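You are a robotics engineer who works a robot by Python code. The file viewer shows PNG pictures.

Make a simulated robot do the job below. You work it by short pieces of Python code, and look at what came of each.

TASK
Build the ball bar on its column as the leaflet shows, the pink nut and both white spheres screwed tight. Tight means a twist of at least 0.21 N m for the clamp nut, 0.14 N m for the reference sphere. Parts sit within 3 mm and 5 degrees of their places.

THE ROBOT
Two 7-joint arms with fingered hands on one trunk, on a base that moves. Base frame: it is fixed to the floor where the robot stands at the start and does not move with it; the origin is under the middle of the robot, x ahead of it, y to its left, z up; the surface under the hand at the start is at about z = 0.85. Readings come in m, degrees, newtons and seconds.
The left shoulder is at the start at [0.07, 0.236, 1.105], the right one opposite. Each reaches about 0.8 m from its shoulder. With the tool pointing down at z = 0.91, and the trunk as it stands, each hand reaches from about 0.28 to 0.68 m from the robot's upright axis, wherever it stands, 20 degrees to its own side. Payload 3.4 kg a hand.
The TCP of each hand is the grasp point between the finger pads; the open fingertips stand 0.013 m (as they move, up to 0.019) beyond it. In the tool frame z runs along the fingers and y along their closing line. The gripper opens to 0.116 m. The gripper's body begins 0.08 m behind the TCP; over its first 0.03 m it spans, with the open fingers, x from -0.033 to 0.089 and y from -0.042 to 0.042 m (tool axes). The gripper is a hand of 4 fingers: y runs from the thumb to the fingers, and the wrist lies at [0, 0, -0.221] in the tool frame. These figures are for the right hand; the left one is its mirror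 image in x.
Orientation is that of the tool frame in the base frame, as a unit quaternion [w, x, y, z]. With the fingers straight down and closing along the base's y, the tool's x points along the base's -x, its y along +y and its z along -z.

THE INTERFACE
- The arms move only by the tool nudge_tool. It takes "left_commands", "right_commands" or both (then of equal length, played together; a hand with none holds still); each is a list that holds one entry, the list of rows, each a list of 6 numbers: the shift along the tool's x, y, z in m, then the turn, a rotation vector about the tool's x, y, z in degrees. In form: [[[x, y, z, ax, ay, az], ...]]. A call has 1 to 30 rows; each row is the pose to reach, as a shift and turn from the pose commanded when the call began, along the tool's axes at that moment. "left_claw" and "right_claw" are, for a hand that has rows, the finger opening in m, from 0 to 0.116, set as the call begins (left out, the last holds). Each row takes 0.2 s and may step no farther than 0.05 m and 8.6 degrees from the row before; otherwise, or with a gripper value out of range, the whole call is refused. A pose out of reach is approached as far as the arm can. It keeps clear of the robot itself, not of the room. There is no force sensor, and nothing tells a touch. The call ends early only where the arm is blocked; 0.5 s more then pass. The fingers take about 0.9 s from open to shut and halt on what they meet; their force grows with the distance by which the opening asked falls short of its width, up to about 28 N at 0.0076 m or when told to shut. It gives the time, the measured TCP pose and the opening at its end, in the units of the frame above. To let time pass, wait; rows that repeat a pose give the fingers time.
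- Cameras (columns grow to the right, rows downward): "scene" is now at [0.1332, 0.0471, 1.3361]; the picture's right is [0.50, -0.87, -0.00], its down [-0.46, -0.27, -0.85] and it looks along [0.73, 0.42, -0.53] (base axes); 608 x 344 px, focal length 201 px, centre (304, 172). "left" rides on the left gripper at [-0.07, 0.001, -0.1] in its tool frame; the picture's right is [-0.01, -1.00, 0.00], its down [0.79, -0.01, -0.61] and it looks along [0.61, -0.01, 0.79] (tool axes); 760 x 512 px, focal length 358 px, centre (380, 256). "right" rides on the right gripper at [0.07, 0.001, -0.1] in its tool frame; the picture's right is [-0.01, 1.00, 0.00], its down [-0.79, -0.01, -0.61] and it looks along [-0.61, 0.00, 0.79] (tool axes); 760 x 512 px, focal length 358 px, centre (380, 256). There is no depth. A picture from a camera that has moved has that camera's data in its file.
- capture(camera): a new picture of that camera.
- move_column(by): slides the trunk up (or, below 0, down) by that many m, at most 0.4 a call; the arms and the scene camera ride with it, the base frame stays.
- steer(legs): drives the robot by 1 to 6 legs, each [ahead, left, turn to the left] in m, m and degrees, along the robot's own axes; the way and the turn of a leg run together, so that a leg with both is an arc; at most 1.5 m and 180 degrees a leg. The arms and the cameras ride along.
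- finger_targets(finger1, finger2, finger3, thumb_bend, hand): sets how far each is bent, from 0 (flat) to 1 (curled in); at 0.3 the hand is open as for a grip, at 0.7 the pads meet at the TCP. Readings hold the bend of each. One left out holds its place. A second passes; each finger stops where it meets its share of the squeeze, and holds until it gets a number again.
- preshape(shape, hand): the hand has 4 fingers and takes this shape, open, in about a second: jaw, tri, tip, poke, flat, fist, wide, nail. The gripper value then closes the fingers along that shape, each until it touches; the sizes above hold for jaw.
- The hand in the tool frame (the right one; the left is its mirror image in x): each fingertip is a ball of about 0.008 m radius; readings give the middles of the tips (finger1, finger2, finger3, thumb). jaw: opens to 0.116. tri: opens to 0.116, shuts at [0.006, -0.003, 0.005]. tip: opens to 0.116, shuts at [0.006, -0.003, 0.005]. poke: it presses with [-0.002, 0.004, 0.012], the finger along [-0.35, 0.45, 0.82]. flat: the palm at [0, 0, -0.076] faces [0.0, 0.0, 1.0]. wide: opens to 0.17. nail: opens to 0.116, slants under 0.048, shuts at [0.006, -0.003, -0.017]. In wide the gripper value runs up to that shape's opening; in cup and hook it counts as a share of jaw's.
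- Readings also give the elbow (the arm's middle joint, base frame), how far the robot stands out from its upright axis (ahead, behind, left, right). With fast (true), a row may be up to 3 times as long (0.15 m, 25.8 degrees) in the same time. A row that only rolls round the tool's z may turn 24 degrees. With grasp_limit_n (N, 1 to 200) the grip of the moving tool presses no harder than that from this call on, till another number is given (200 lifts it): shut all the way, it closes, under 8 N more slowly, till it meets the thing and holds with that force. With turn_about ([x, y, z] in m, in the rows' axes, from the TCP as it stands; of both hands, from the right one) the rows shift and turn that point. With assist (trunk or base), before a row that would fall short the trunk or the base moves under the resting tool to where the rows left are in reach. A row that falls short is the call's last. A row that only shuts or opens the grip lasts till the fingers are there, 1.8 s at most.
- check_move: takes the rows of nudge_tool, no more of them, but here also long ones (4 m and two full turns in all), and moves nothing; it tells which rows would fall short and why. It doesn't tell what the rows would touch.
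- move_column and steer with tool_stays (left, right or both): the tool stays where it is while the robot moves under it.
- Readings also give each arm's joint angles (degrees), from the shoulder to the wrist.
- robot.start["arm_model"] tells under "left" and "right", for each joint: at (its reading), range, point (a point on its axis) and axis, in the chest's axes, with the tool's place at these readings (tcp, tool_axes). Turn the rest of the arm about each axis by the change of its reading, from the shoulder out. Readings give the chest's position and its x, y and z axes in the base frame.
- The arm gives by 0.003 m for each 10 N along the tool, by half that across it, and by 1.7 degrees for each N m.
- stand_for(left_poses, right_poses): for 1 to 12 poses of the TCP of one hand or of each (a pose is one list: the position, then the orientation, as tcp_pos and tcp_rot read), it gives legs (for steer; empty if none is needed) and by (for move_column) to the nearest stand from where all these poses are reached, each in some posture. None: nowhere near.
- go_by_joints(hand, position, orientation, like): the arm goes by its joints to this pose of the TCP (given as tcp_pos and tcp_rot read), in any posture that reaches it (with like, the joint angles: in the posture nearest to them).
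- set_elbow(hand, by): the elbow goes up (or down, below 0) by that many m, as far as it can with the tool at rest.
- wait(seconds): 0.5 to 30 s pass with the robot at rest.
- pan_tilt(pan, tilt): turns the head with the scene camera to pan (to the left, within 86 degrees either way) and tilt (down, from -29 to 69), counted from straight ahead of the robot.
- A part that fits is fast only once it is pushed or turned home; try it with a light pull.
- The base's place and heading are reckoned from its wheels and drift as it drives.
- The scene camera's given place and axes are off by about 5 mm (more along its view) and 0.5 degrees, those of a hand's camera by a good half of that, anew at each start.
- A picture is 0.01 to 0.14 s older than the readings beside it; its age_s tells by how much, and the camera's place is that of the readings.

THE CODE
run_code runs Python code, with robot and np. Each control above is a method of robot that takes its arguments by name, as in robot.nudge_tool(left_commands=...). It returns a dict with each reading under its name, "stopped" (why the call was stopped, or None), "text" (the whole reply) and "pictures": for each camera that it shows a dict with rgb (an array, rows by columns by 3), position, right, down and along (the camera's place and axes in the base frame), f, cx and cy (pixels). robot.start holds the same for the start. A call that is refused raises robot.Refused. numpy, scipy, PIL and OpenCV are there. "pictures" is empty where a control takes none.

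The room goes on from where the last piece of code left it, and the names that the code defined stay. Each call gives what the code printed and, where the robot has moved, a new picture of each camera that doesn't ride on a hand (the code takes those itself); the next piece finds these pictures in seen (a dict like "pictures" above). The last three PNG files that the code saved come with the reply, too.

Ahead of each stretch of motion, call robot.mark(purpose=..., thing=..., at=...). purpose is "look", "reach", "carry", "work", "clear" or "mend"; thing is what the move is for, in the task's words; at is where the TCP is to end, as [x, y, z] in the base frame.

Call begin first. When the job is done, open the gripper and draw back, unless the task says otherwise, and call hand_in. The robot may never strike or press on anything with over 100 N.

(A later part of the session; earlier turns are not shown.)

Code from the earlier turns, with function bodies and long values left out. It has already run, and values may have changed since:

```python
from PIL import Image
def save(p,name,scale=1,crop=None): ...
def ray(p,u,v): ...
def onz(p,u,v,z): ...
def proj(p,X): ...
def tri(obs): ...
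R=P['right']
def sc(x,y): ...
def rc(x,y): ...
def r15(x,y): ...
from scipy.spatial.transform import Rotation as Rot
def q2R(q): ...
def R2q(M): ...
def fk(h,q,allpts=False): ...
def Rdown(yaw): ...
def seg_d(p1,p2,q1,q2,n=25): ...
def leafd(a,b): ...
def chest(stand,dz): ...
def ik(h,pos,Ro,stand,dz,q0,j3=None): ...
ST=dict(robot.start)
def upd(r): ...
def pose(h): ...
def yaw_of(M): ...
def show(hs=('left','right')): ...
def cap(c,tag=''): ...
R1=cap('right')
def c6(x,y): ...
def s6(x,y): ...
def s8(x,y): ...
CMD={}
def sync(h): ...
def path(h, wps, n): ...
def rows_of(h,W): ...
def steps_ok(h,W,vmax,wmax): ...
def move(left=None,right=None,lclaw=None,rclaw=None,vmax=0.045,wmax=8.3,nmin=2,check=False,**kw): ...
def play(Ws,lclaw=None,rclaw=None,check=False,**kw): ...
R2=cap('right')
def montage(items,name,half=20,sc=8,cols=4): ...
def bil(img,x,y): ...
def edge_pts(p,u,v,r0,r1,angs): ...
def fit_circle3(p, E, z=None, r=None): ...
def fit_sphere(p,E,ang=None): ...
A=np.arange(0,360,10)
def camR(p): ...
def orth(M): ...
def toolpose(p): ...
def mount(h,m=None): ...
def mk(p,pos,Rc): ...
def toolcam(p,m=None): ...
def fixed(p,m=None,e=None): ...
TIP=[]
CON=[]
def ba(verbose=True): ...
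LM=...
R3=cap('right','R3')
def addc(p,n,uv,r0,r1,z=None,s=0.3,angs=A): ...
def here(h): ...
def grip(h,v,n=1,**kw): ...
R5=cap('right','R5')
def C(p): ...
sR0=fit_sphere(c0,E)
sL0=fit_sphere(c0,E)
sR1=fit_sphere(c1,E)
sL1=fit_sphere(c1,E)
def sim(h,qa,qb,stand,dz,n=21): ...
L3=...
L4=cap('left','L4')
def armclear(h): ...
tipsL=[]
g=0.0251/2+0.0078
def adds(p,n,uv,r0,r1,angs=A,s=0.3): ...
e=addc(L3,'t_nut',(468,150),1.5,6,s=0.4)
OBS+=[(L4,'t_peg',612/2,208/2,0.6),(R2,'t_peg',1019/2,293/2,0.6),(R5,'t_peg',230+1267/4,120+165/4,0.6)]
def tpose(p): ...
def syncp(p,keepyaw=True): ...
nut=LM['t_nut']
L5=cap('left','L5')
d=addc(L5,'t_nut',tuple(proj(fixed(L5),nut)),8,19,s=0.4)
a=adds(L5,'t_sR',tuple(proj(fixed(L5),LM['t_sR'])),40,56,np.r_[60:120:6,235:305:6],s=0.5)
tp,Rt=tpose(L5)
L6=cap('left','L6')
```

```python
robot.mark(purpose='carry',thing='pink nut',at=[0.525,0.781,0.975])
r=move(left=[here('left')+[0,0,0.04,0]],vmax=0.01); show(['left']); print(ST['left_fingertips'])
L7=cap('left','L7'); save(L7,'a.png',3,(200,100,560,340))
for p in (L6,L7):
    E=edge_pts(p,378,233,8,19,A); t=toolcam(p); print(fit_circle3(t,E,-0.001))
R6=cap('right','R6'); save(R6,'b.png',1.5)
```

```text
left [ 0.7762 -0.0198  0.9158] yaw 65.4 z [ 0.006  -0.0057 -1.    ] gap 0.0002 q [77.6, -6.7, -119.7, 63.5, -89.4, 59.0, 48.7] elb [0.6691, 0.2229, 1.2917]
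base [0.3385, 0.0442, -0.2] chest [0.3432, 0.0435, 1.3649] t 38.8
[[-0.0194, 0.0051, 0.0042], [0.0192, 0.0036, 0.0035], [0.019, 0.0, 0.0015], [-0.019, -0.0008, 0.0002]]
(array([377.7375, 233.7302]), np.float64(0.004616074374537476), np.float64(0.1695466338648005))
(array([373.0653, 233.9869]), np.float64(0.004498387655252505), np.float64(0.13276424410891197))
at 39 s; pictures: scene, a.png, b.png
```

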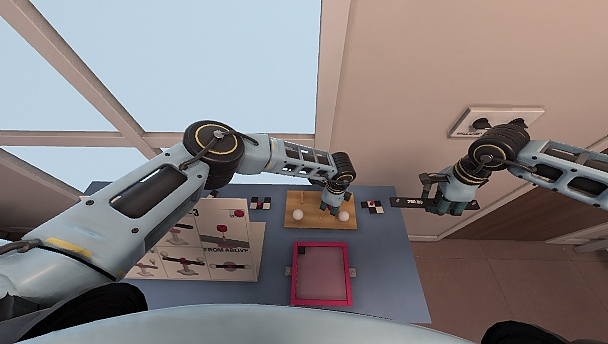

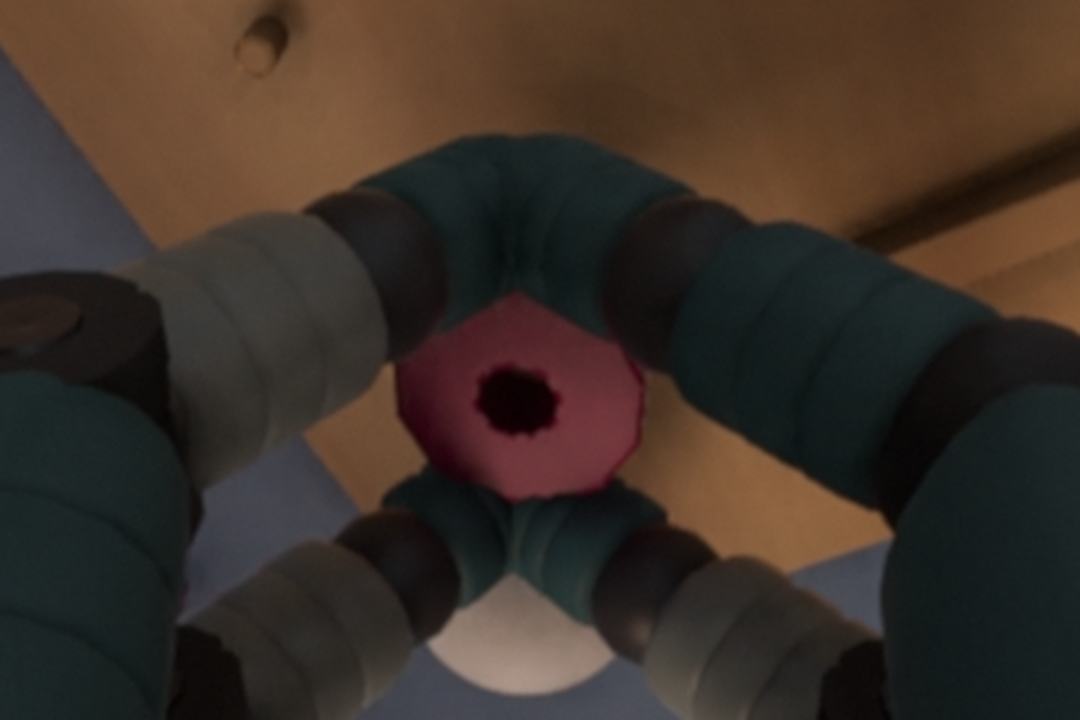

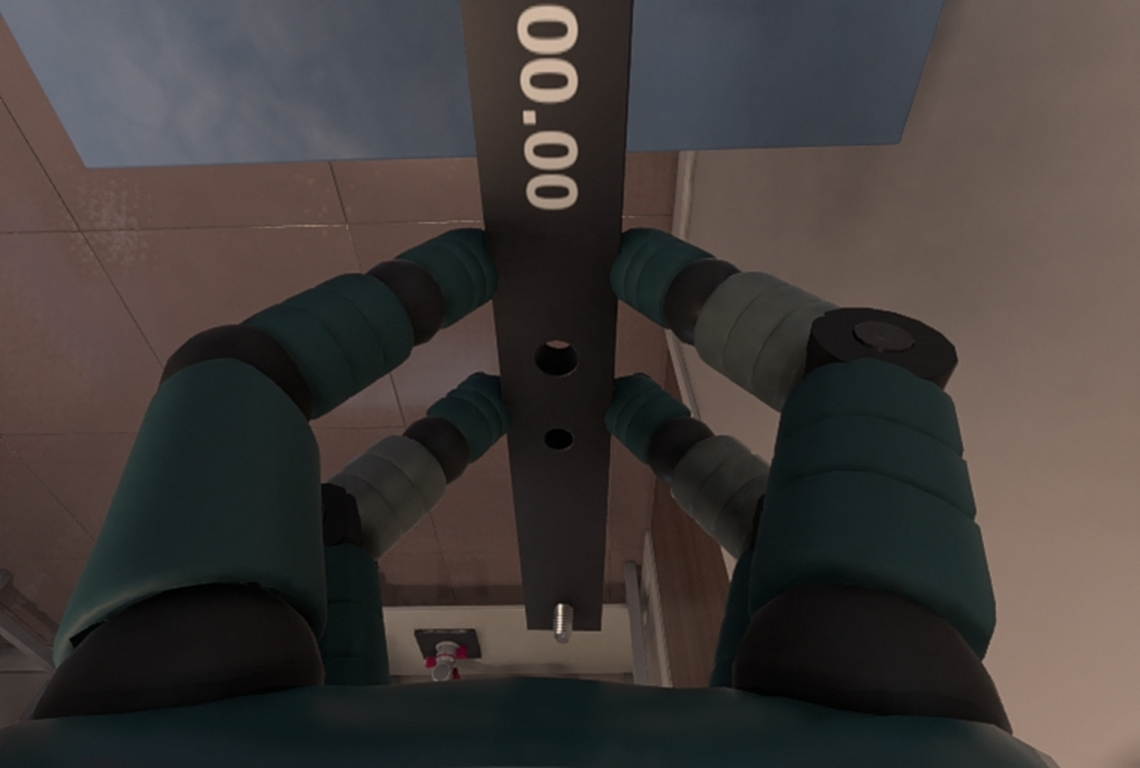

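```python
r=move(left=[(0.765,0.01,1.12,80),(0.75,0.10,1.20,90),(0.74,0.29,1.20,100)]); show(['left']); print(ST['left_fingertips'])
L8=cap('left','L8'); E=edge_pts(L8,376,233,8,19,A); print(fit_circle3(toolcam(L8),E,-0.001)); save(L8,'a.png',3,(200,100,560,340))
```

```text
left [0.7384 0.2911 1.1987] yaw 100.0 z [ 0.0018 -0.0041 -1.    ] gap 0.0002 q [117.0, 66.4, -109.1, 122.3, -77.9, 89.1, 63.9] elb [0.5364, 0.5198, 1.4161]
base [0.3385, 0.0442, -0.2] chest [0.3437, 0.0451, 1.3653] t 42.4
[[-0.0194, 0.0051, 0.0042], [0.0187, 0.0051, 0.004], [0.019, 0.0, 0.0015], [-0.019, -0.0008, 0.0002]]
(array([372.4134, 234.228 ]), np.float64(0.004316323987490627), np.float64(0.11977052335962511))
at 42 s; pictures: scene, a.png
```

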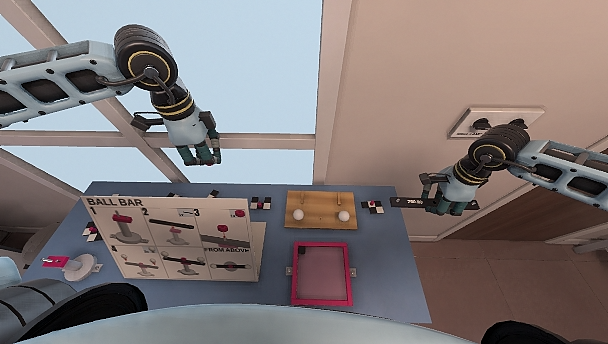

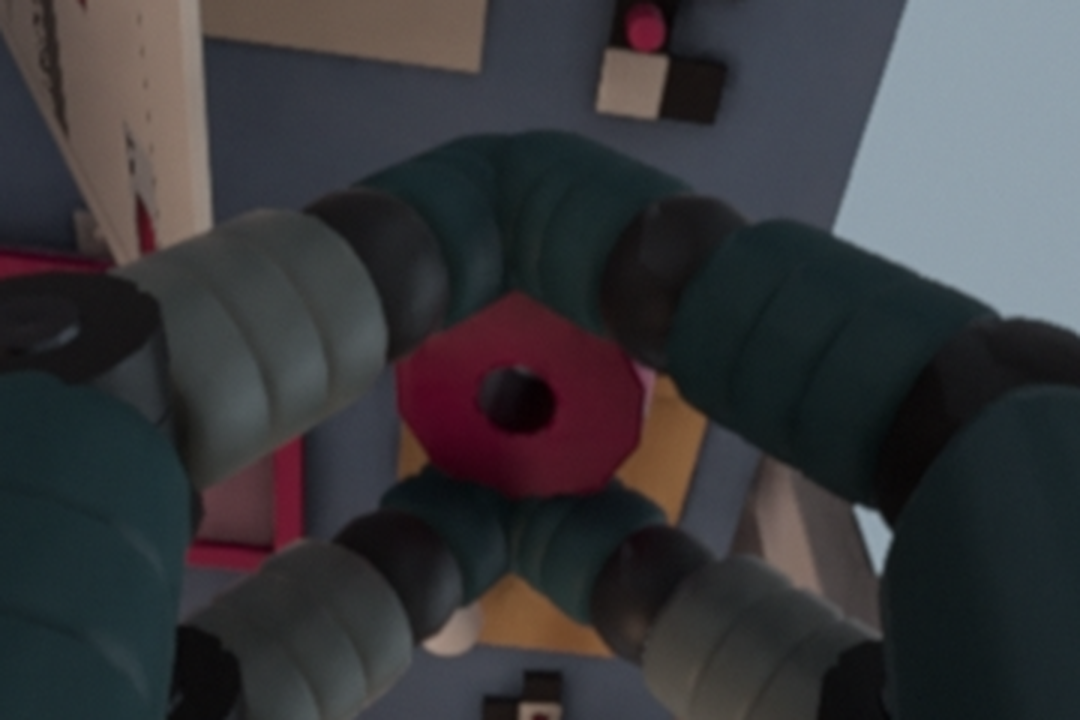

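```python
robot.mark(purpose='carry',thing='bar',at=[0.525,0.781,0.955])
r=upd(robot.steer(legs=[[-0.24,0.20,0],[-0.02,0.60,0]])); show()
S2=cap('scene');R7=cap('right','R7');L9=cap('left','L9')
save(R7,'r.png',1.5);save(L9,'l.png',1.5)
```

```text
left [0.4789 1.0941 1.1983] yaw 99.5 z [ 0.0033 -0.0054 -1.    ] gap 0.0002 q [117.0, 66.7, -109.1, 122.4, -78.1, 89.0, 63.9] elb [0.277, 1.3308, 1.4164]
right [0.4748 0.5209 1.0613] yaw -87.7 z [ 0.0014  0.0014 -1.    ] gap 0.022 q [103.0, 76.8, -119.3, 118.1, -95.4, 73.8, -141.5] elb [0.2319, 0.3546, 1.3694]
base [0.0769, 0.8496, -0.3] chest [0.0826, 0.8512, 1.3644] t 47.9
at 48 s; pictures: scene, r.png, l.png
```

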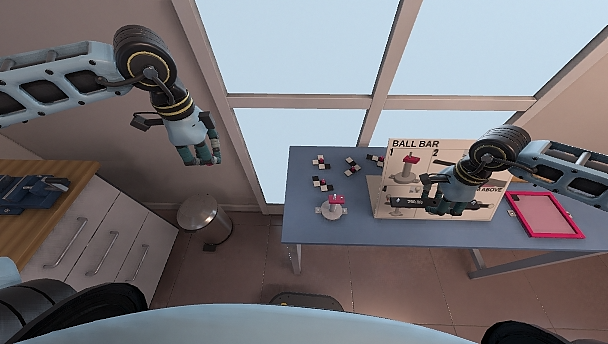

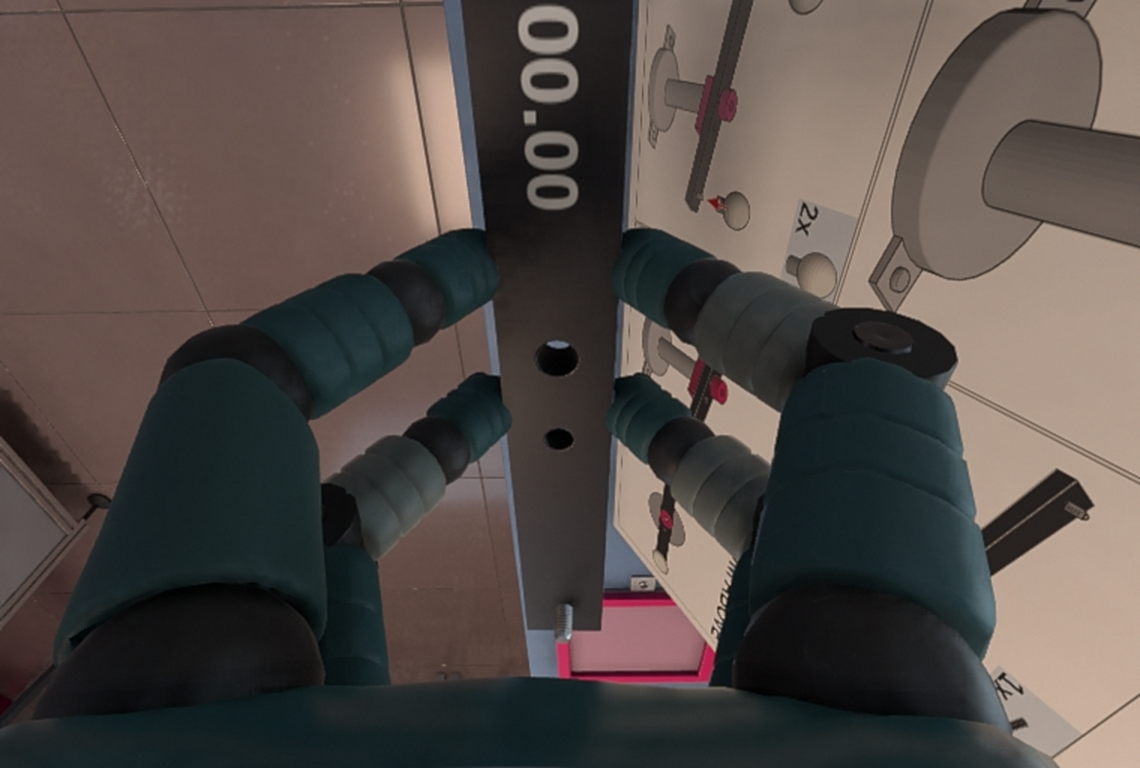

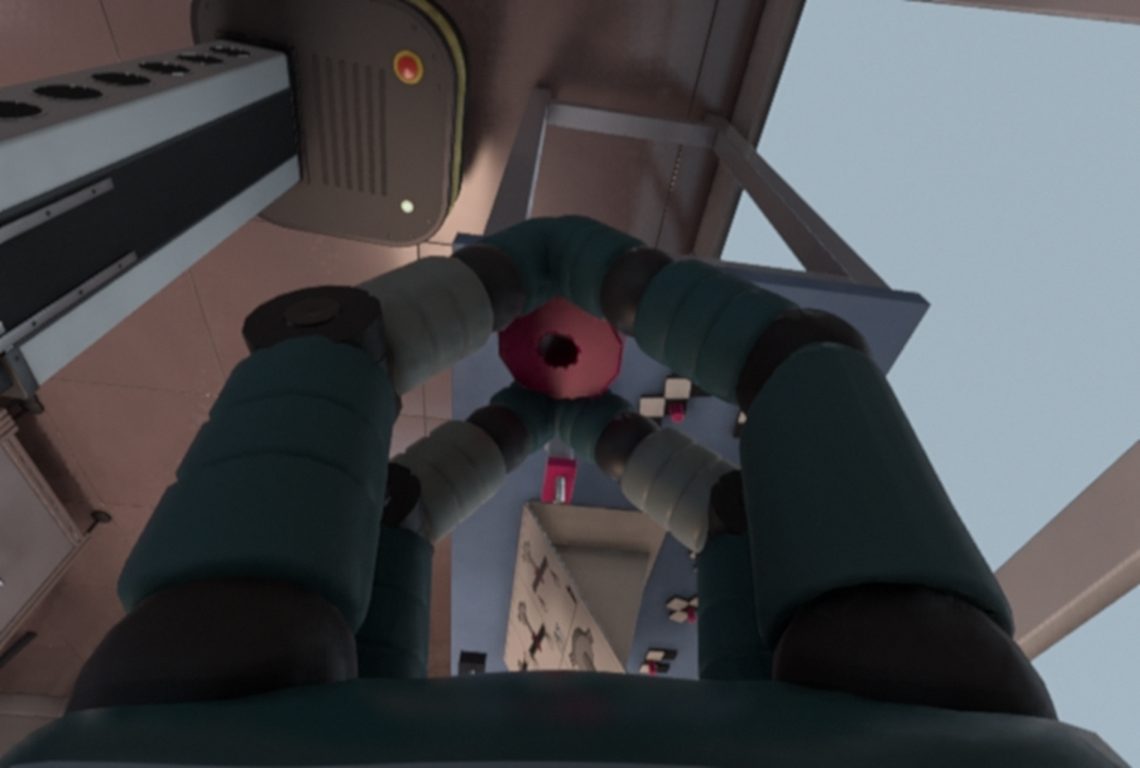

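```python
save(S2,'a.png',14,(305,180,365,230))
save(L9,'b.png',14,(345,290,405,350))
im=Image.fromarray(R7['rgb']).crop((420,0,760,400)).rotate(90,expand=True).resize((1400,1190),Image.LANCZOS); im.save('c.png')
```

```text
at 48 s; pictures: a.png, b.png, c.png
```

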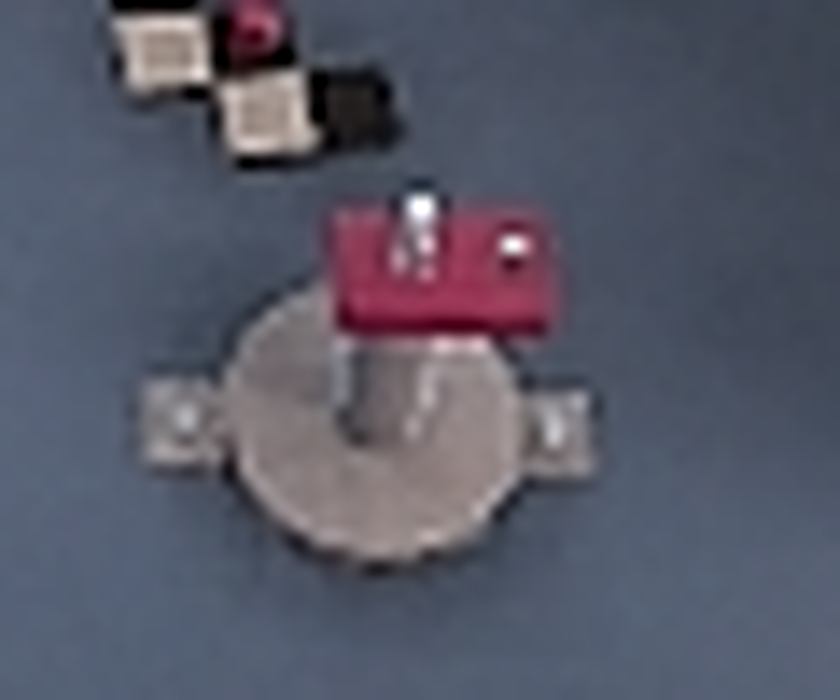

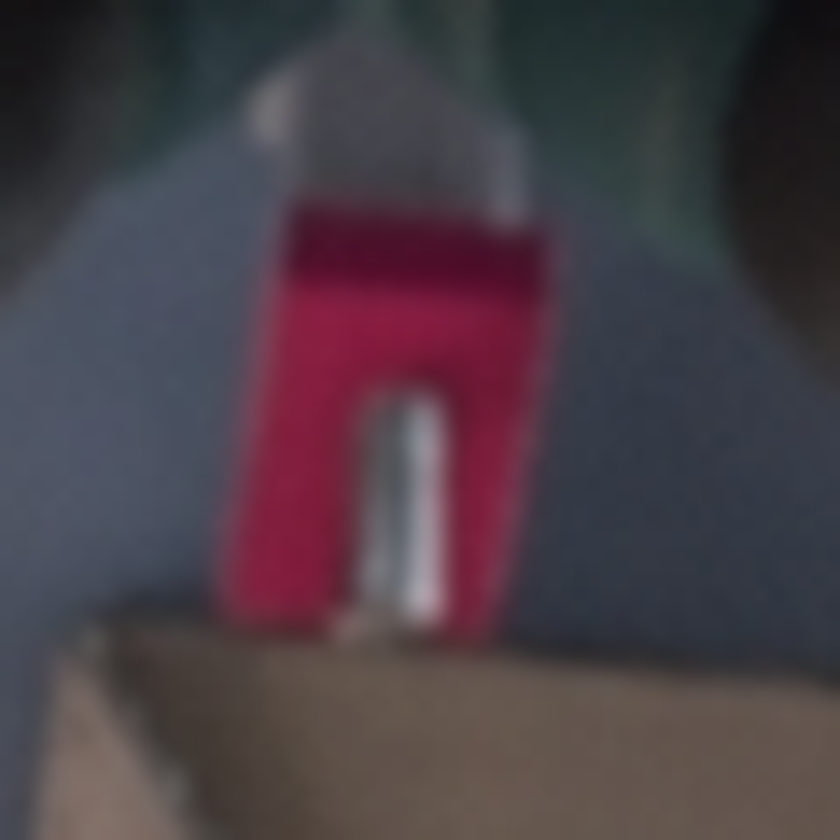

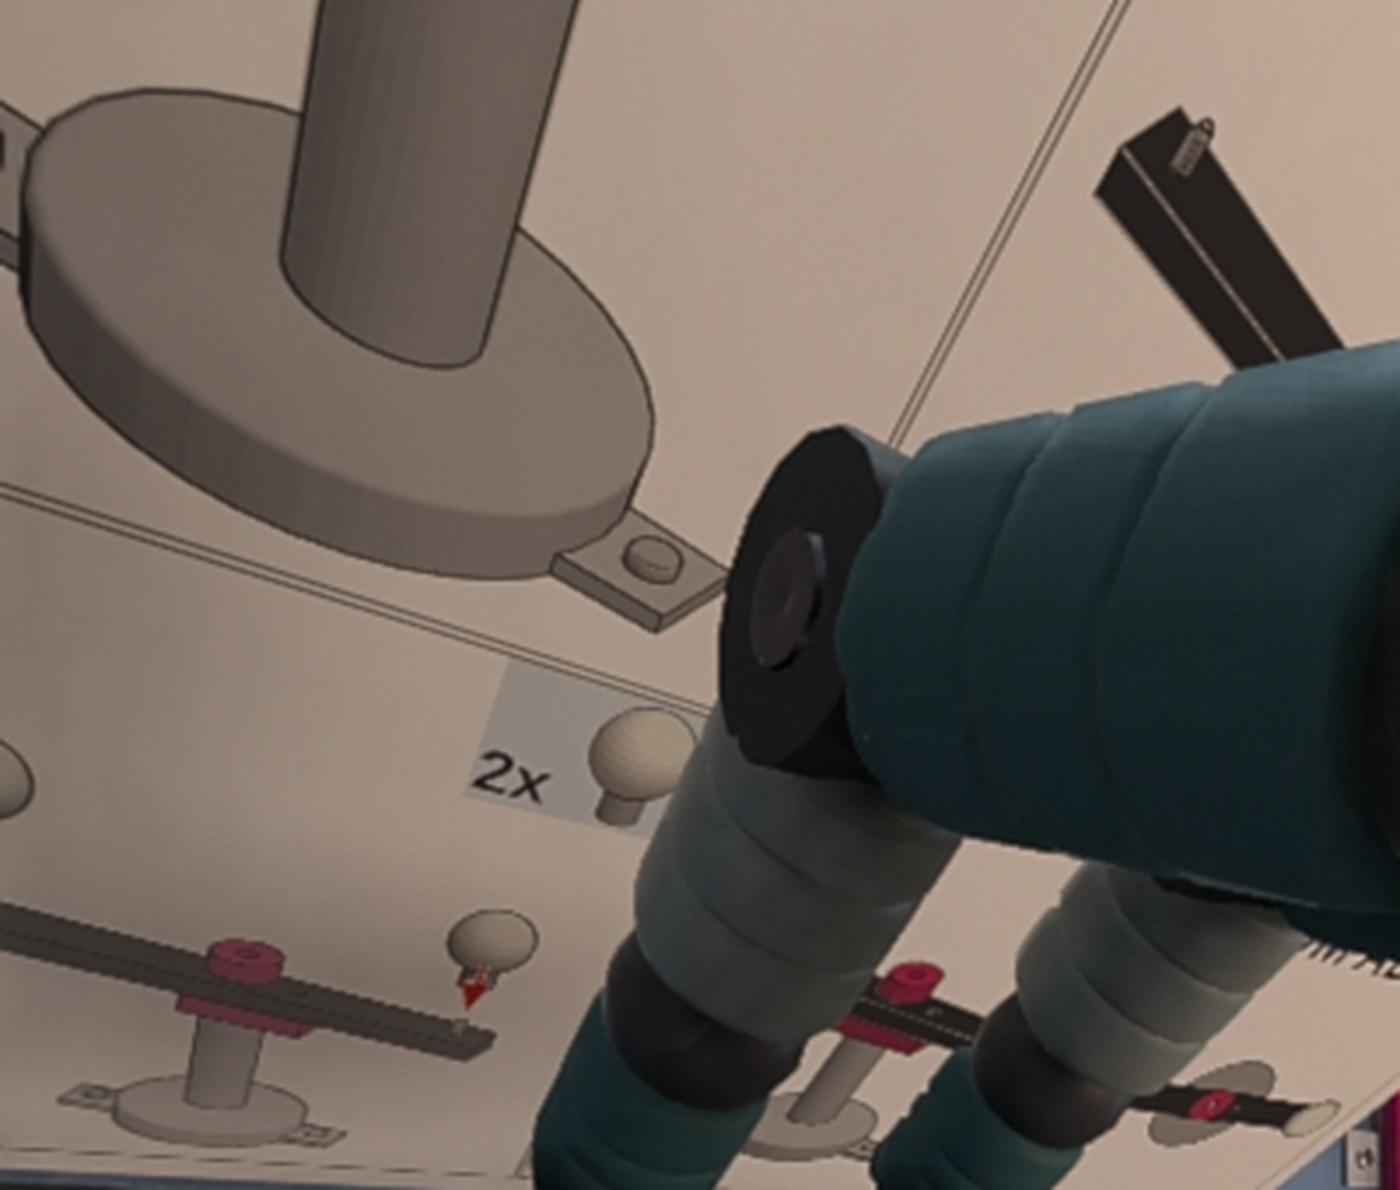

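```python
c9=fixed(L9)
print('top',tri([(S2,305+421/14,180+207/14),(c9,345+400/14,290+615/14)]))
print('sad',tri([(S2,305+338/14,180+312/14),(c9,345+282/14,290+280/14)]),tri([(S2,305+330/14,180+215/14),(c9,345+552/14,290+303/14)]))
def sync_after_drive(p):
    h=p['cam']; tp,Rt=tpose(p); y=yaw_of(Rt); y0=CMD[h]['yaw']; y=y0+((y-y0+180)%360-180)
    return tp,y
for p in (R7,L9):
    tp,y=sync_after_drive(p); h=p['cam']; print(h,tp,y,tpose(p)[1][:,2])
    CMD[h]=dict(p=tp,yaw=y,R=Rdown(y))
# left tool was over-corrected in tilt at the nut: take part of the measured tilt as commanded
CMD['left']['R']=Rot.from_rotvec([-0.003,-0.003,0]).as_matrix()@Rdown(CMD['left']['yaw']); print(CMD['left']['R'][:,2])
```

```text
top (array([0.5282, 0.7803, 0.9808]), [array([-0.2,  0.5]), array([0.9, 0.8])])
sad (array([0.5129, 0.797 , 0.9548]), [array([-0.2,  0.4]), array([0.8, 0.7])]) (array([0.5393, 0.7989, 0.9546]), [array([-0.1,  0.3]), array([0.6, 0.5])])
right [0.475  0.5205 1.0607] 272.3091066677403 [ 0.0008  0.0013 -1.    ]
left [0.4797 1.0944 1.1982] 99.55901467830256 [ 0.0029 -0.0034 -1.    ]
[ 0.003 -0.003 -1.   ]
at 48 s; pictures: none, as the robot has not moved
```

```python
r=move(right=[(0.494,0.735,1.025,272.5)],left=[(0.42,1.0,1.06,118)],vmax=0.035); show()
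R8=cap('right','R8');L10=cap('left','L10')
save(R8,'r.png',2);save(L10,'l.png',2)
```

```text
left [0.4195 1.0007 1.06  ] yaw 117.9 z [-0.0014 -0.0062 -1.    ] gap 0.0002 q [100.3, 49.8, -118.2, 131.4, -98.7, 70.1, 109.7] elb [0.3487, 1.2812, 1.39]
right [0.4943 0.7373 1.0256] yaw -87.7 z [ 0.  0. -1.] gap 0.022 q [92.3, 35.7, -113.9, 109.0, -96.0, 68.0, -108.6] elb [0.382, 0.4763, 1.3657]
base [0.0769, 0.8496, -0.3] chest [0.0836, 0.8523, 1.366] t 51.0
at 51 s; pictures: scene, r.png, l.png
```

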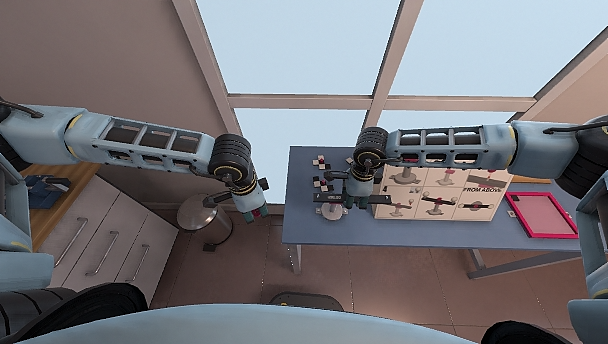

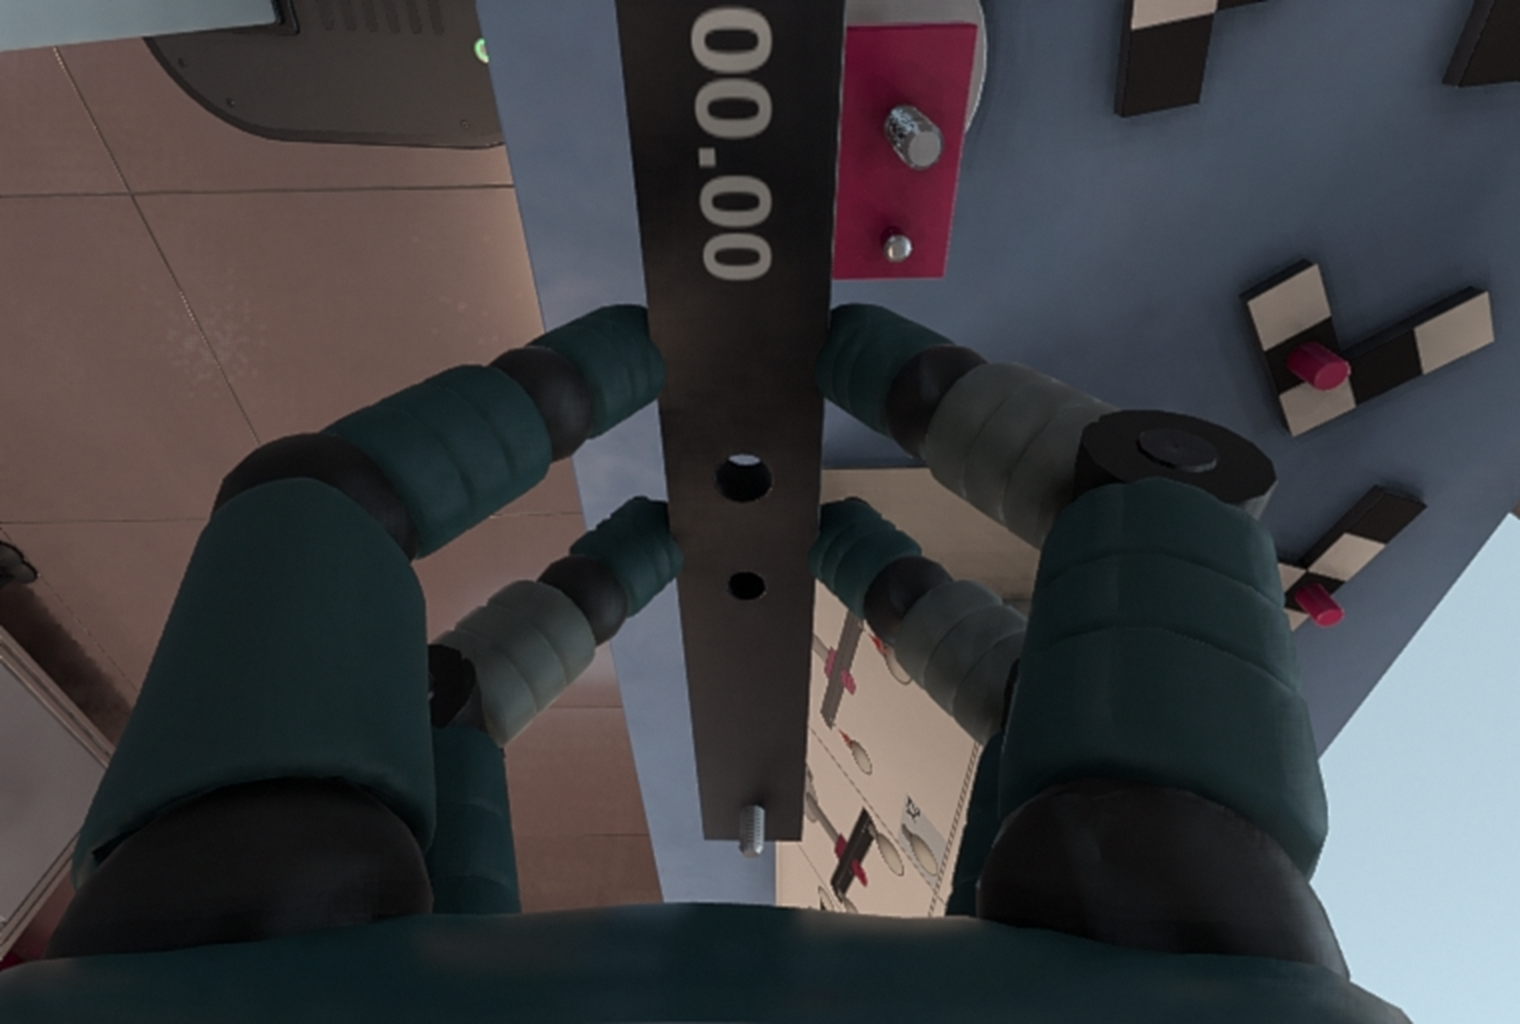

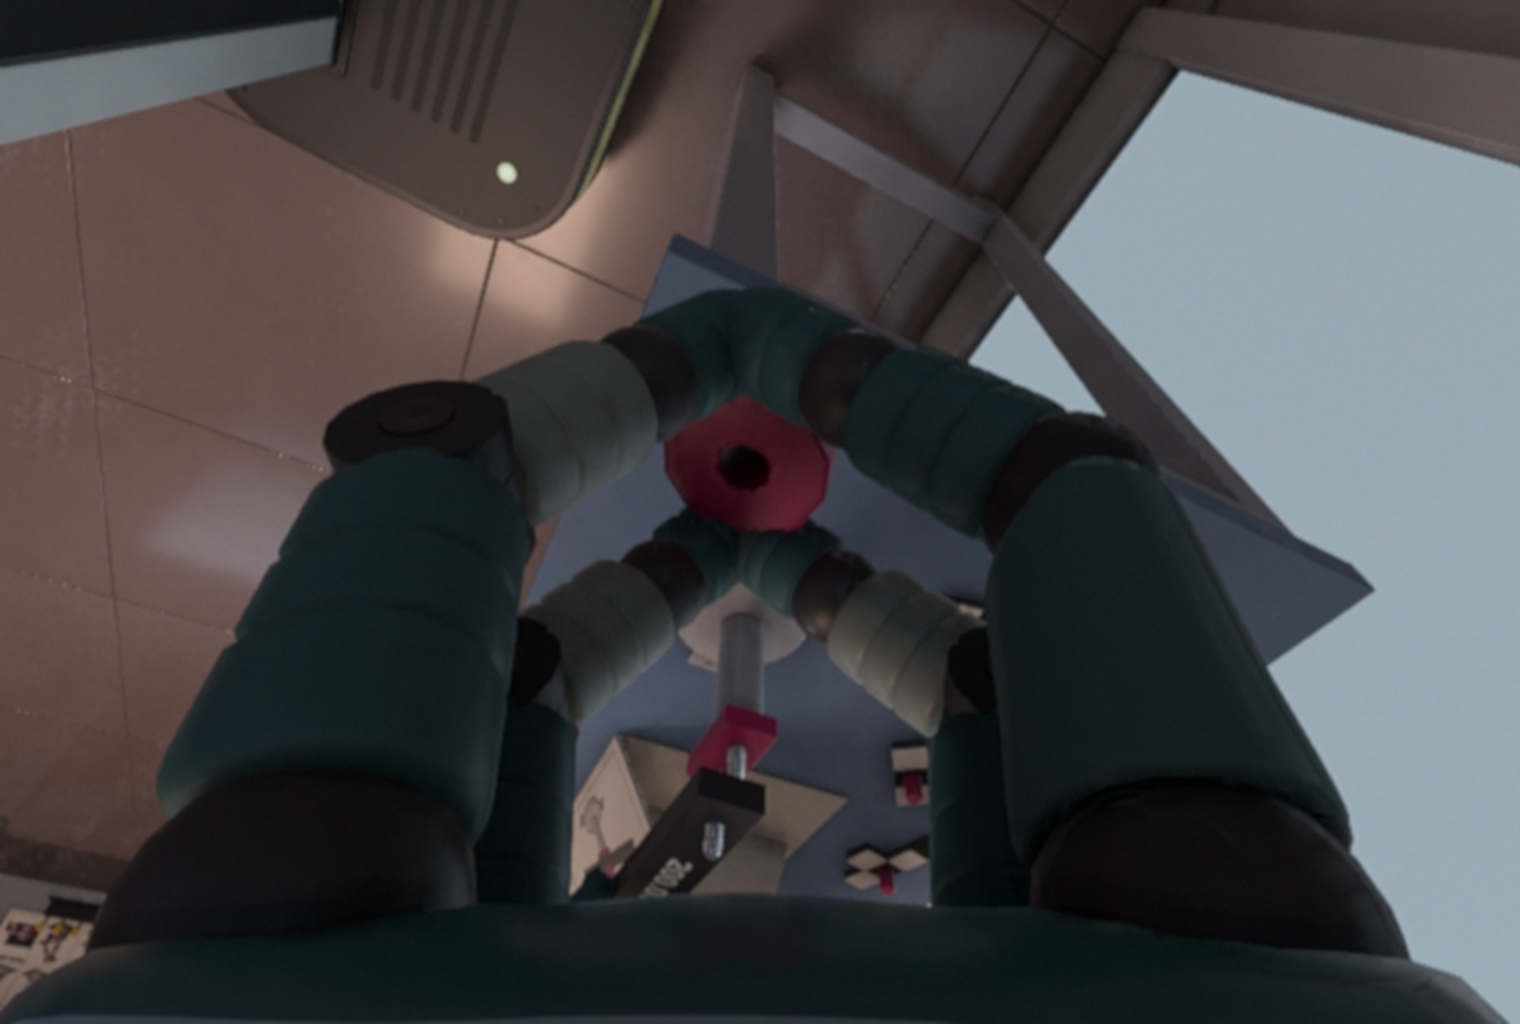

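```python
def zoom(p,name,box,sc,gam=0.7):
    a=np.asarray(Image.fromarray(p['rgb']).crop(box)).astype(float); a=(255*(a/255)**gam).astype(np.uint8)
    Image.fromarray(a).resize((a.shape[1]*sc,a.shape[0]*sc),Image.BICUBIC).save(name)
zoom(R8,'a.png',(410,5,500,145),8)
zoom(L10,'b.png',(330,340,410,440),10)
```

```text
at 51 s; pictures: a.png, b.png
```

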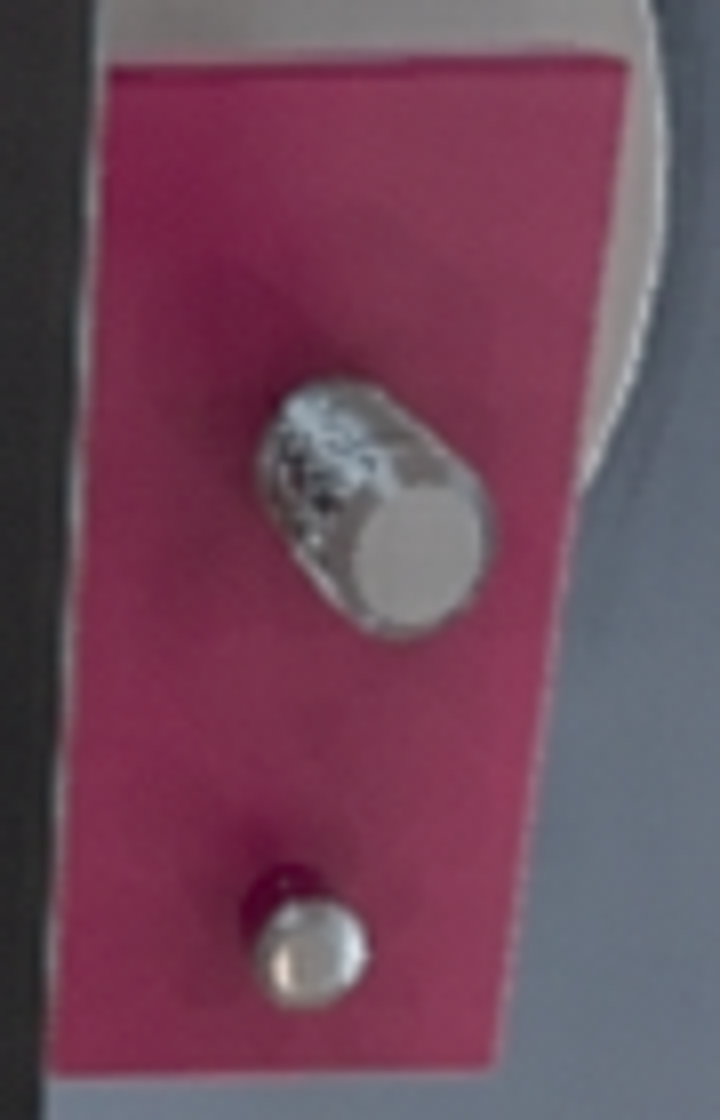

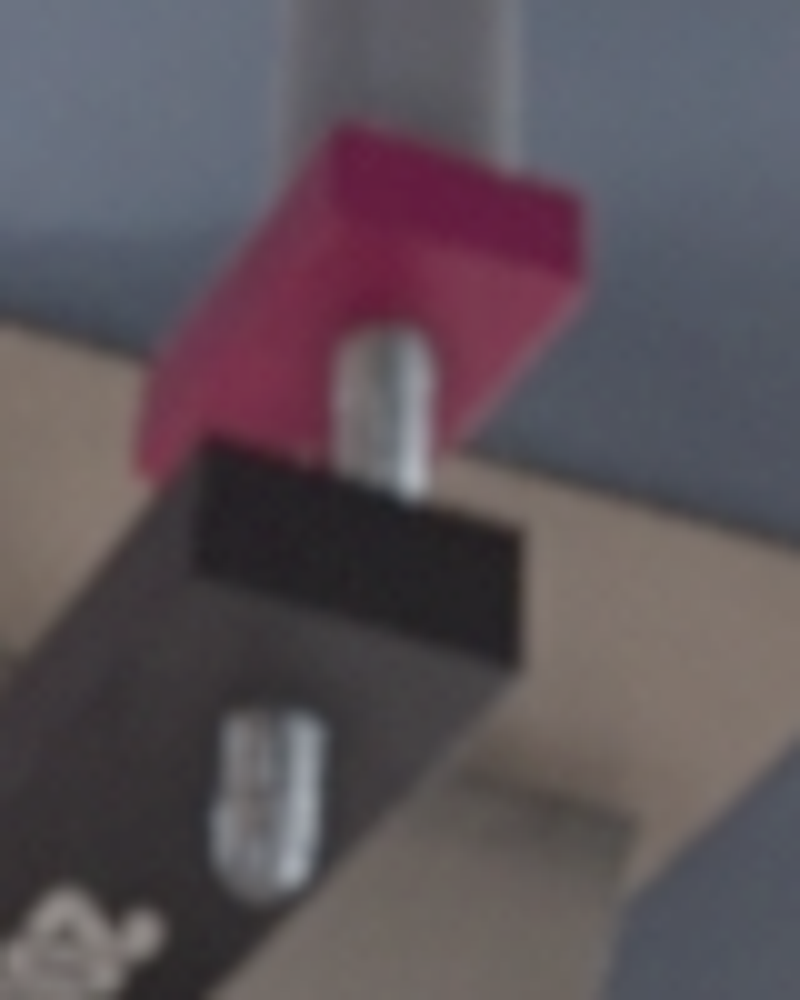

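```python
LM.update(c_A=(0.539,0.799,0.954),c_B=(0.513,0.797,0.954),c_C=(0.54,0.745,0.954),c_D=(0.515,0.745,0.954),c_top=(0.527,0.78,0.978),c_base=(0.527,0.78,0.954),c_pin=(0.528,0.756,0.96))
def z8(x,y): return (410+x/8,5+y/8)
def z10(x,y): return (330+x/10,340+y/10)
def z14(x,y): return (345+x/14,290+y/14)
OBS+=[(R8,'c_A',*z8(630,66),0.5),(R8,'c_B',*z8(108,80),0.7),(R8,'c_C',*z8(497,1070),0.4),(R8,'c_D',*z8(48,1076),0.6),(R8,'c_top',*z8(420,556),0.3),(R8,'c_base',*z8(337,464),0.7),(R8,'c_pin',*z8(313,955),0.4),
      (L10,'c_A',*z10(588,282),0.6),(L10,'c_B',*z10(335,215),0.8),(L10,'c_D',*z10(137,478),0.8),
      (L9,'c_A',*z14(552,303),0.6),(L9,'c_B',*z14(282,280),0.6),(L9,'c_top',*z14(400,615),1.0)]
CON.append(lambda lm:[(lm['c_A'][2]-lm[k][2])/0.0001 for k in('c_B','c_C','c_D','c_base')]+list((lm['c_top'][:2]-lm['c_base'][:2])/0.0001)+[(lm['c_pin'][2]-lm['c_base'][2]-0.007)/0.002,(np.linalg.norm((lm['c_pin']-lm['c_top'])[:2])-0.024)/0.0001])
ba('c_')
def ang(a,b): d=LM[a]-LM[b]; return np.degrees(np.arctan2(d[1],d[0])),np.linalg.norm(d[:2])
print(ang('c_A','c_C'),ang('c_B','c_D'),ang('c_A','c_B'),ang('c_C','c_D'),ang('c_top','c_pin'))
print((LM['c_A']+LM['c_B'])/2,(LM['c_C']+LM['c_D'])/2)
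def bar_in_tool(p,uvs=((372,239),(373,293))):
    t=toolcam(p); out=[]
    for uv,r0,r1 in zip(uvs,(9,5),(18,13)):
        E=edge_pts(p,*uv,r0,r1,A); o=fit_circle3(t,E,ZB); out.append(onz(t,*o[0],ZB)); print(o,out[-1])
    return out
tp,Rt=tpose(R3); print('in R3',Rt.T@(LM['t_hole']-tp))
ZB=-0.0003
h8=bar_in_tool(R8); t=toolcam(R8); e1=onz(t,704/2,839.5/2,ZB);e2=onz(t,801/2,840/2,ZB);print(e1,e2,np.linalg.norm(e1-e2),(e1+e2)/2-h8[0],h8[1]-h8[0])
E=edge_pts(R8,*z8(420,556),5,10,A); print(fit_circle3(C(R8),E,LM['c_top'][2]))
```

```text
cost 76.8 dof 81
right [-4.08  3.84  1.49  0.23 -0.01 -0.02] +- [0.32 0.32 0.38 0.09 0.12 0.13]
left [ 5.07 -1.3   2.01 -0.45 -0.24 -0.76] +- [0.42 0.27 0.59 0.1  0.09 0.14]
c_A [0.5398 0.7957 0.9504] [0.54 0.52 1.16]
c_B [0.5134 0.7942 0.9504] [0.5  0.53 1.16]
c_C [0.5426 0.7449 0.9504] [0.55 0.73 1.16]
c_D [0.5153 0.7436 0.9504] [0.51 0.75 1.16]
c_base [0.5276 0.7774 0.9504] [0.52 0.58 1.16]
c_pin [0.5289 0.7534 0.9573] [0.48 0.59 1.15]
c_top [0.5276 0.7774 0.9756] [0.52 0.58 1.51]
 big ('R2', 't_peg') [0.7743 2.2494]
 big ('tip', array([0.019 , 0.0204, 0.0047])) [2.7466 0.8303]
(np.float64(93.15336993069543), np.float64(0.05087424288713829)) (np.float64(92.10939648816543), np.float64(0.0505877015681717)) (np.float64(3.2069740113785525), np.float64(0.02640845869829967)) (np.float64(2.5868661607041052), np.float64(0.027331479159204676)) (np.float64(93.199273358589), np.float64(0.023999230439420455))
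[0.5266 0.7949 0.9504] [0.5289 0.7442 0.9504]
in R3 [-0.001   0.0003  0.0005]
(array([371.7558, 239.6508]), np.float64(0.0046972735597242835), np.float64(0.11227844481907778)) [-0.0014  0.0012 -0.0003]
(array([373.1616, 293.1224]), np.float64(0.0034899593347760163), np.float64(0.07271214802970867)) [-0.0256  0.0012 -0.0003]
[-0.1164 -0.0118 -0.0003] [-0.1169  0.0138 -0.0003] 0.0255893580047374 [-0.1153 -0.0001  0.    ] [-0.0242 -0.      0.    ]
(array([462.3409,  74.4978]), np.float64(0.0029902979587610058), np.float64(0.042346139072913735))
at 51 s; pictures: none, as the robot has not moved
```

```python
def resync_pos(p):
    h=p['cam']; tp,Rt=tpose(p); y=yaw_of(Rt); y0=CMD[h]['yaw']; y=y0+((y-y0+180)%360-180)
    print('offset',h,(tp-CMD[h]['p'])*1000,y-y0,Rt[:,2]); return tp-CMD[h]['p'],y-y0
dp,dy=resync_pos(R8)
hole_t=np.array([-0.0014,0.0012,0]); YB=272.8
tgt=LM['c_top']-Rdown(YB)@hole_t; tgt[2]=0.9756+0.010+0.004
cmd=tgt-dp
r=move(right=[(cmd[0]-0.006,cmd[1]-0.008,cmd[2]+0.012,YB-dy),(*cmd,YB-dy)],vmax=0.014); show(['right'])
R9=cap('right','R9');L11=cap('left','L11')
save(R9,'r.png',2); zoom(L11,'b.png',(320,330,460,460),8)
h9=bar_in_tool(R9); tp,Rt=tpose(R9); print(tgt,tp,yaw_of(Rt),Rt[:,2],'hole-stud',tp+Rt@h9[0]-LM['c_top'])
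```

```text
offset right [-0.2225  1.8887  0.8143] -0.23070071765158673 [-0.      0.0005 -1.    ]
right [0.5273 0.7797 0.9905] yaw -87.2 z [-0.0028 -0.0001 -1.    ] gap 0.022 q [86.3, 23.8, -112.8, 93.2, -95.3, 66.0, -112.0] elb [0.4052, 0.5288, 1.3402]
base [0.0769, 0.8496, -0.3] chest [0.0839, 0.8527, 1.366] t 52.7
(array([371.8902, 239.9915]), np.float64(0.004582432073397737), np.float64(0.08868940080399229)) [-0.0015  0.0012 -0.0003]
(array([373.0318, 293.1076]), np.float64(0.0035058934931862834), np.float64(0.07730035903681935)) [-0.0256  0.0011 -0.0003]
[0.5263 0.7787 0.9896] [0.5274 0.7789 0.9899] -87.21840465058281 [-0.0028  0.0007 -1.    ] hole-stud [0.0011 0.     0.0146]
at 53 s; pictures: scene, r.png, b.png
```

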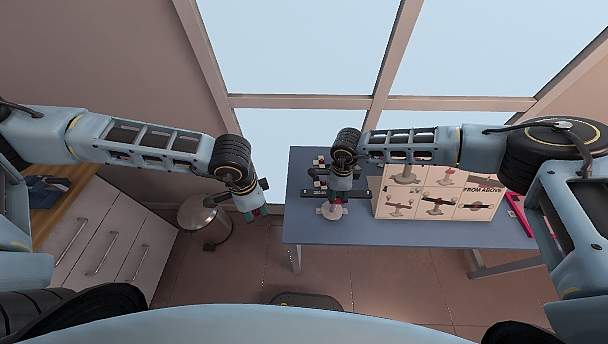

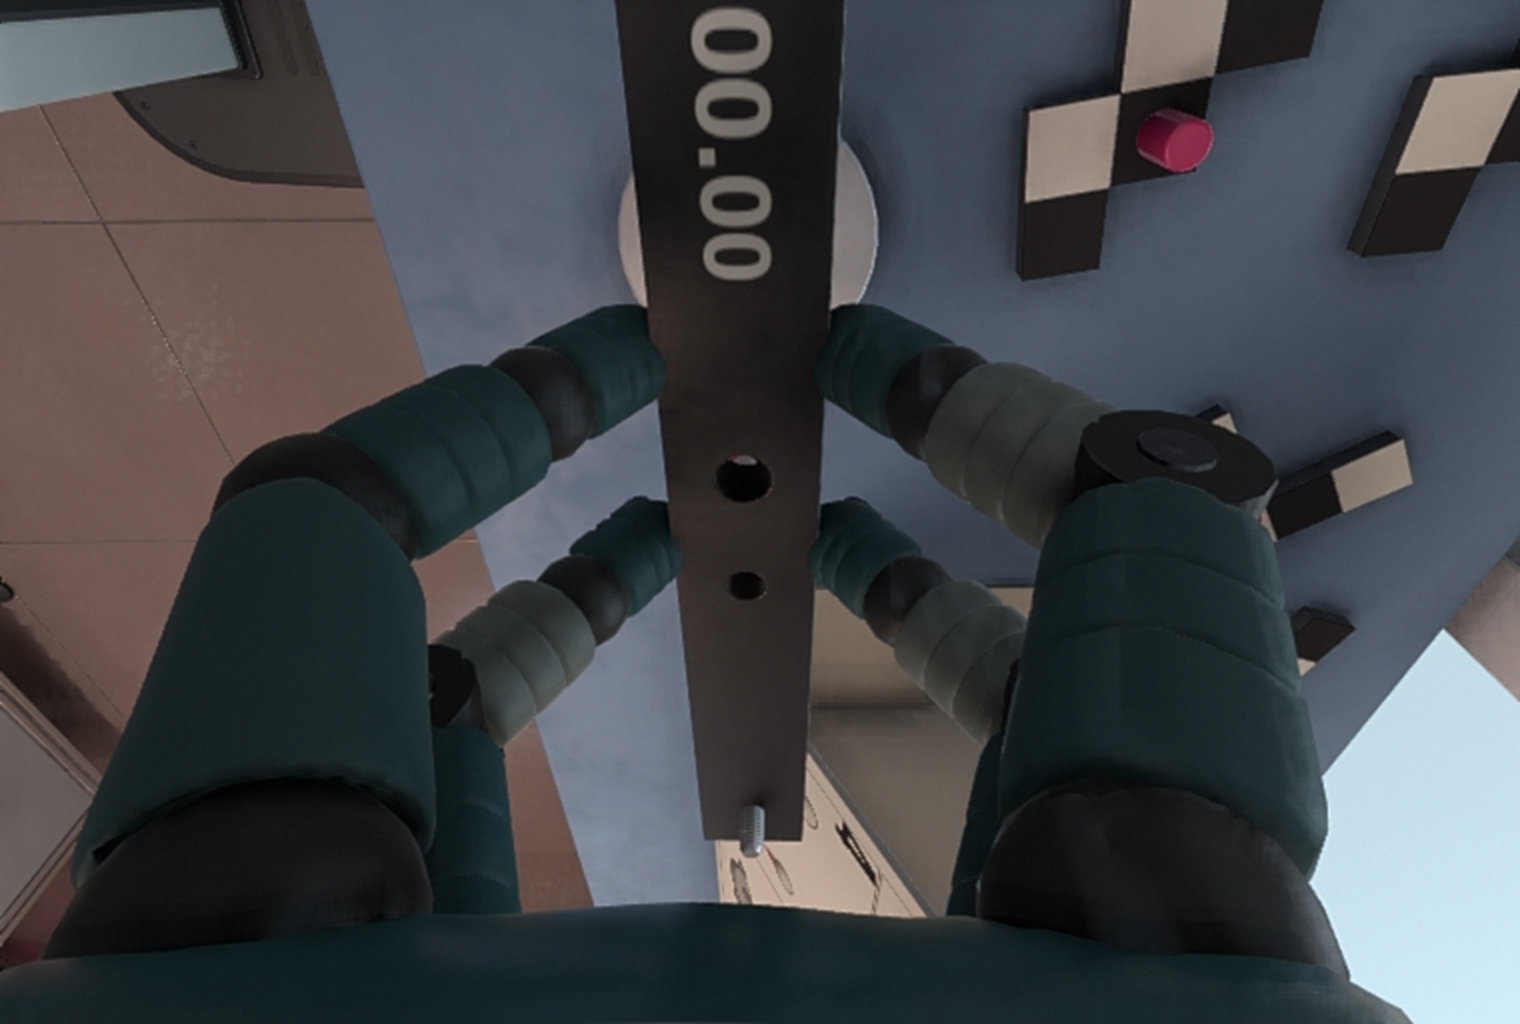

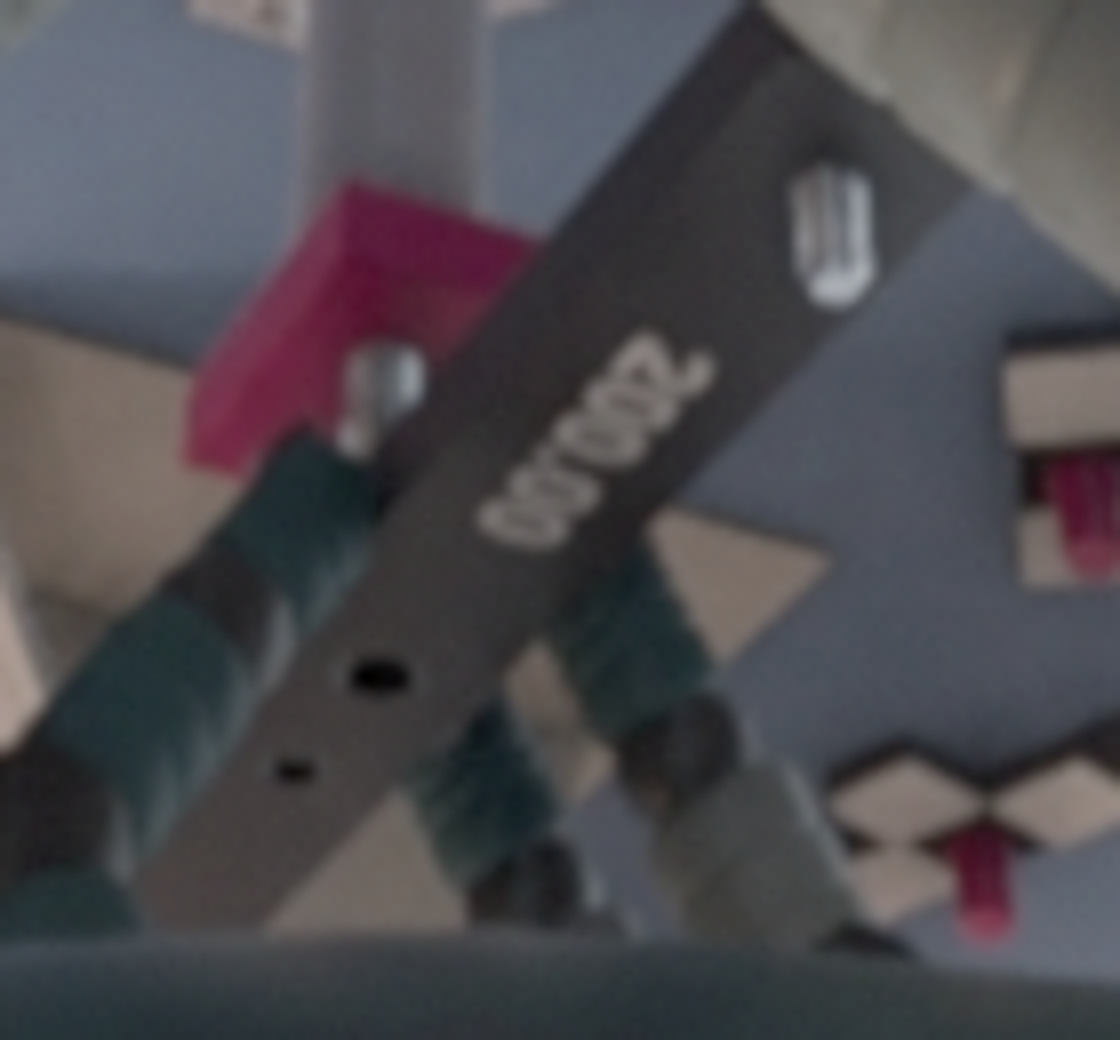

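```python
cl=C(L10); X=LM['c_top'].copy(); X[2]=0.9902
print('left: axis at hole height',proj(cl,X),'hole seen',(320+380/8,330+676/8),'stud base pred',proj(cl,LM['c_base']),'seen u',320+385/8, 'shift of left pose',toolpose(L11)[0]-toolpose(L10)[0])
c9r=fixed(R9)
E=np.vstack([edge_pts(R9,374,116,58,72,np.arange(-35,25,4)),edge_pts(R9,374,116,58,72,np.arange(155,205,4))])
for z in (0.862,0.866): 
    o=fit_circle3(c9r,E,z); print(z,onz(c9r,*o[0],z),o[1:])
print('pin pred',proj(c9r,LM['c_pin']),'stud top pred',proj(c9r,LM['c_top']))
LM.update(c_k1=(0.63,0.8,0.86),c_k2=(0.63,0.8,0.86),c_k3=(0.63,0.8,0.86),c_k4=(0.63,0.8,0.86),c_k5=(0.63,0.8,0.86))
zoom(R9,'a.png',(350,215,395,260),16)
zoom(R8,'b.png',(540,0,680,80),8);zoom(R9,'c.png',(490,70,630,150),8)
```

```text
left: axis at hole height [366.9435 412.7527] hole seen (367.5, 414.5) stud base pred [368.6484 374.371 ] seen u 368.125 shift of left pose [ 0.0001  0.0003 -0.0008]
0.862 [0.5276 0.7771 0.862 ] (np.float64(0.04000033417677772), np.float64(0.061086296754518654))
0.866 [0.5277 0.7783 0.866 ] (np.float64(0.03929379398245319), np.float64(0.060163411997177924))
pin pred [372.4348 242.5234] stud top pred [369.6731 217.3697]
at 53 s; pictures: a.png, b.png, c.png
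```

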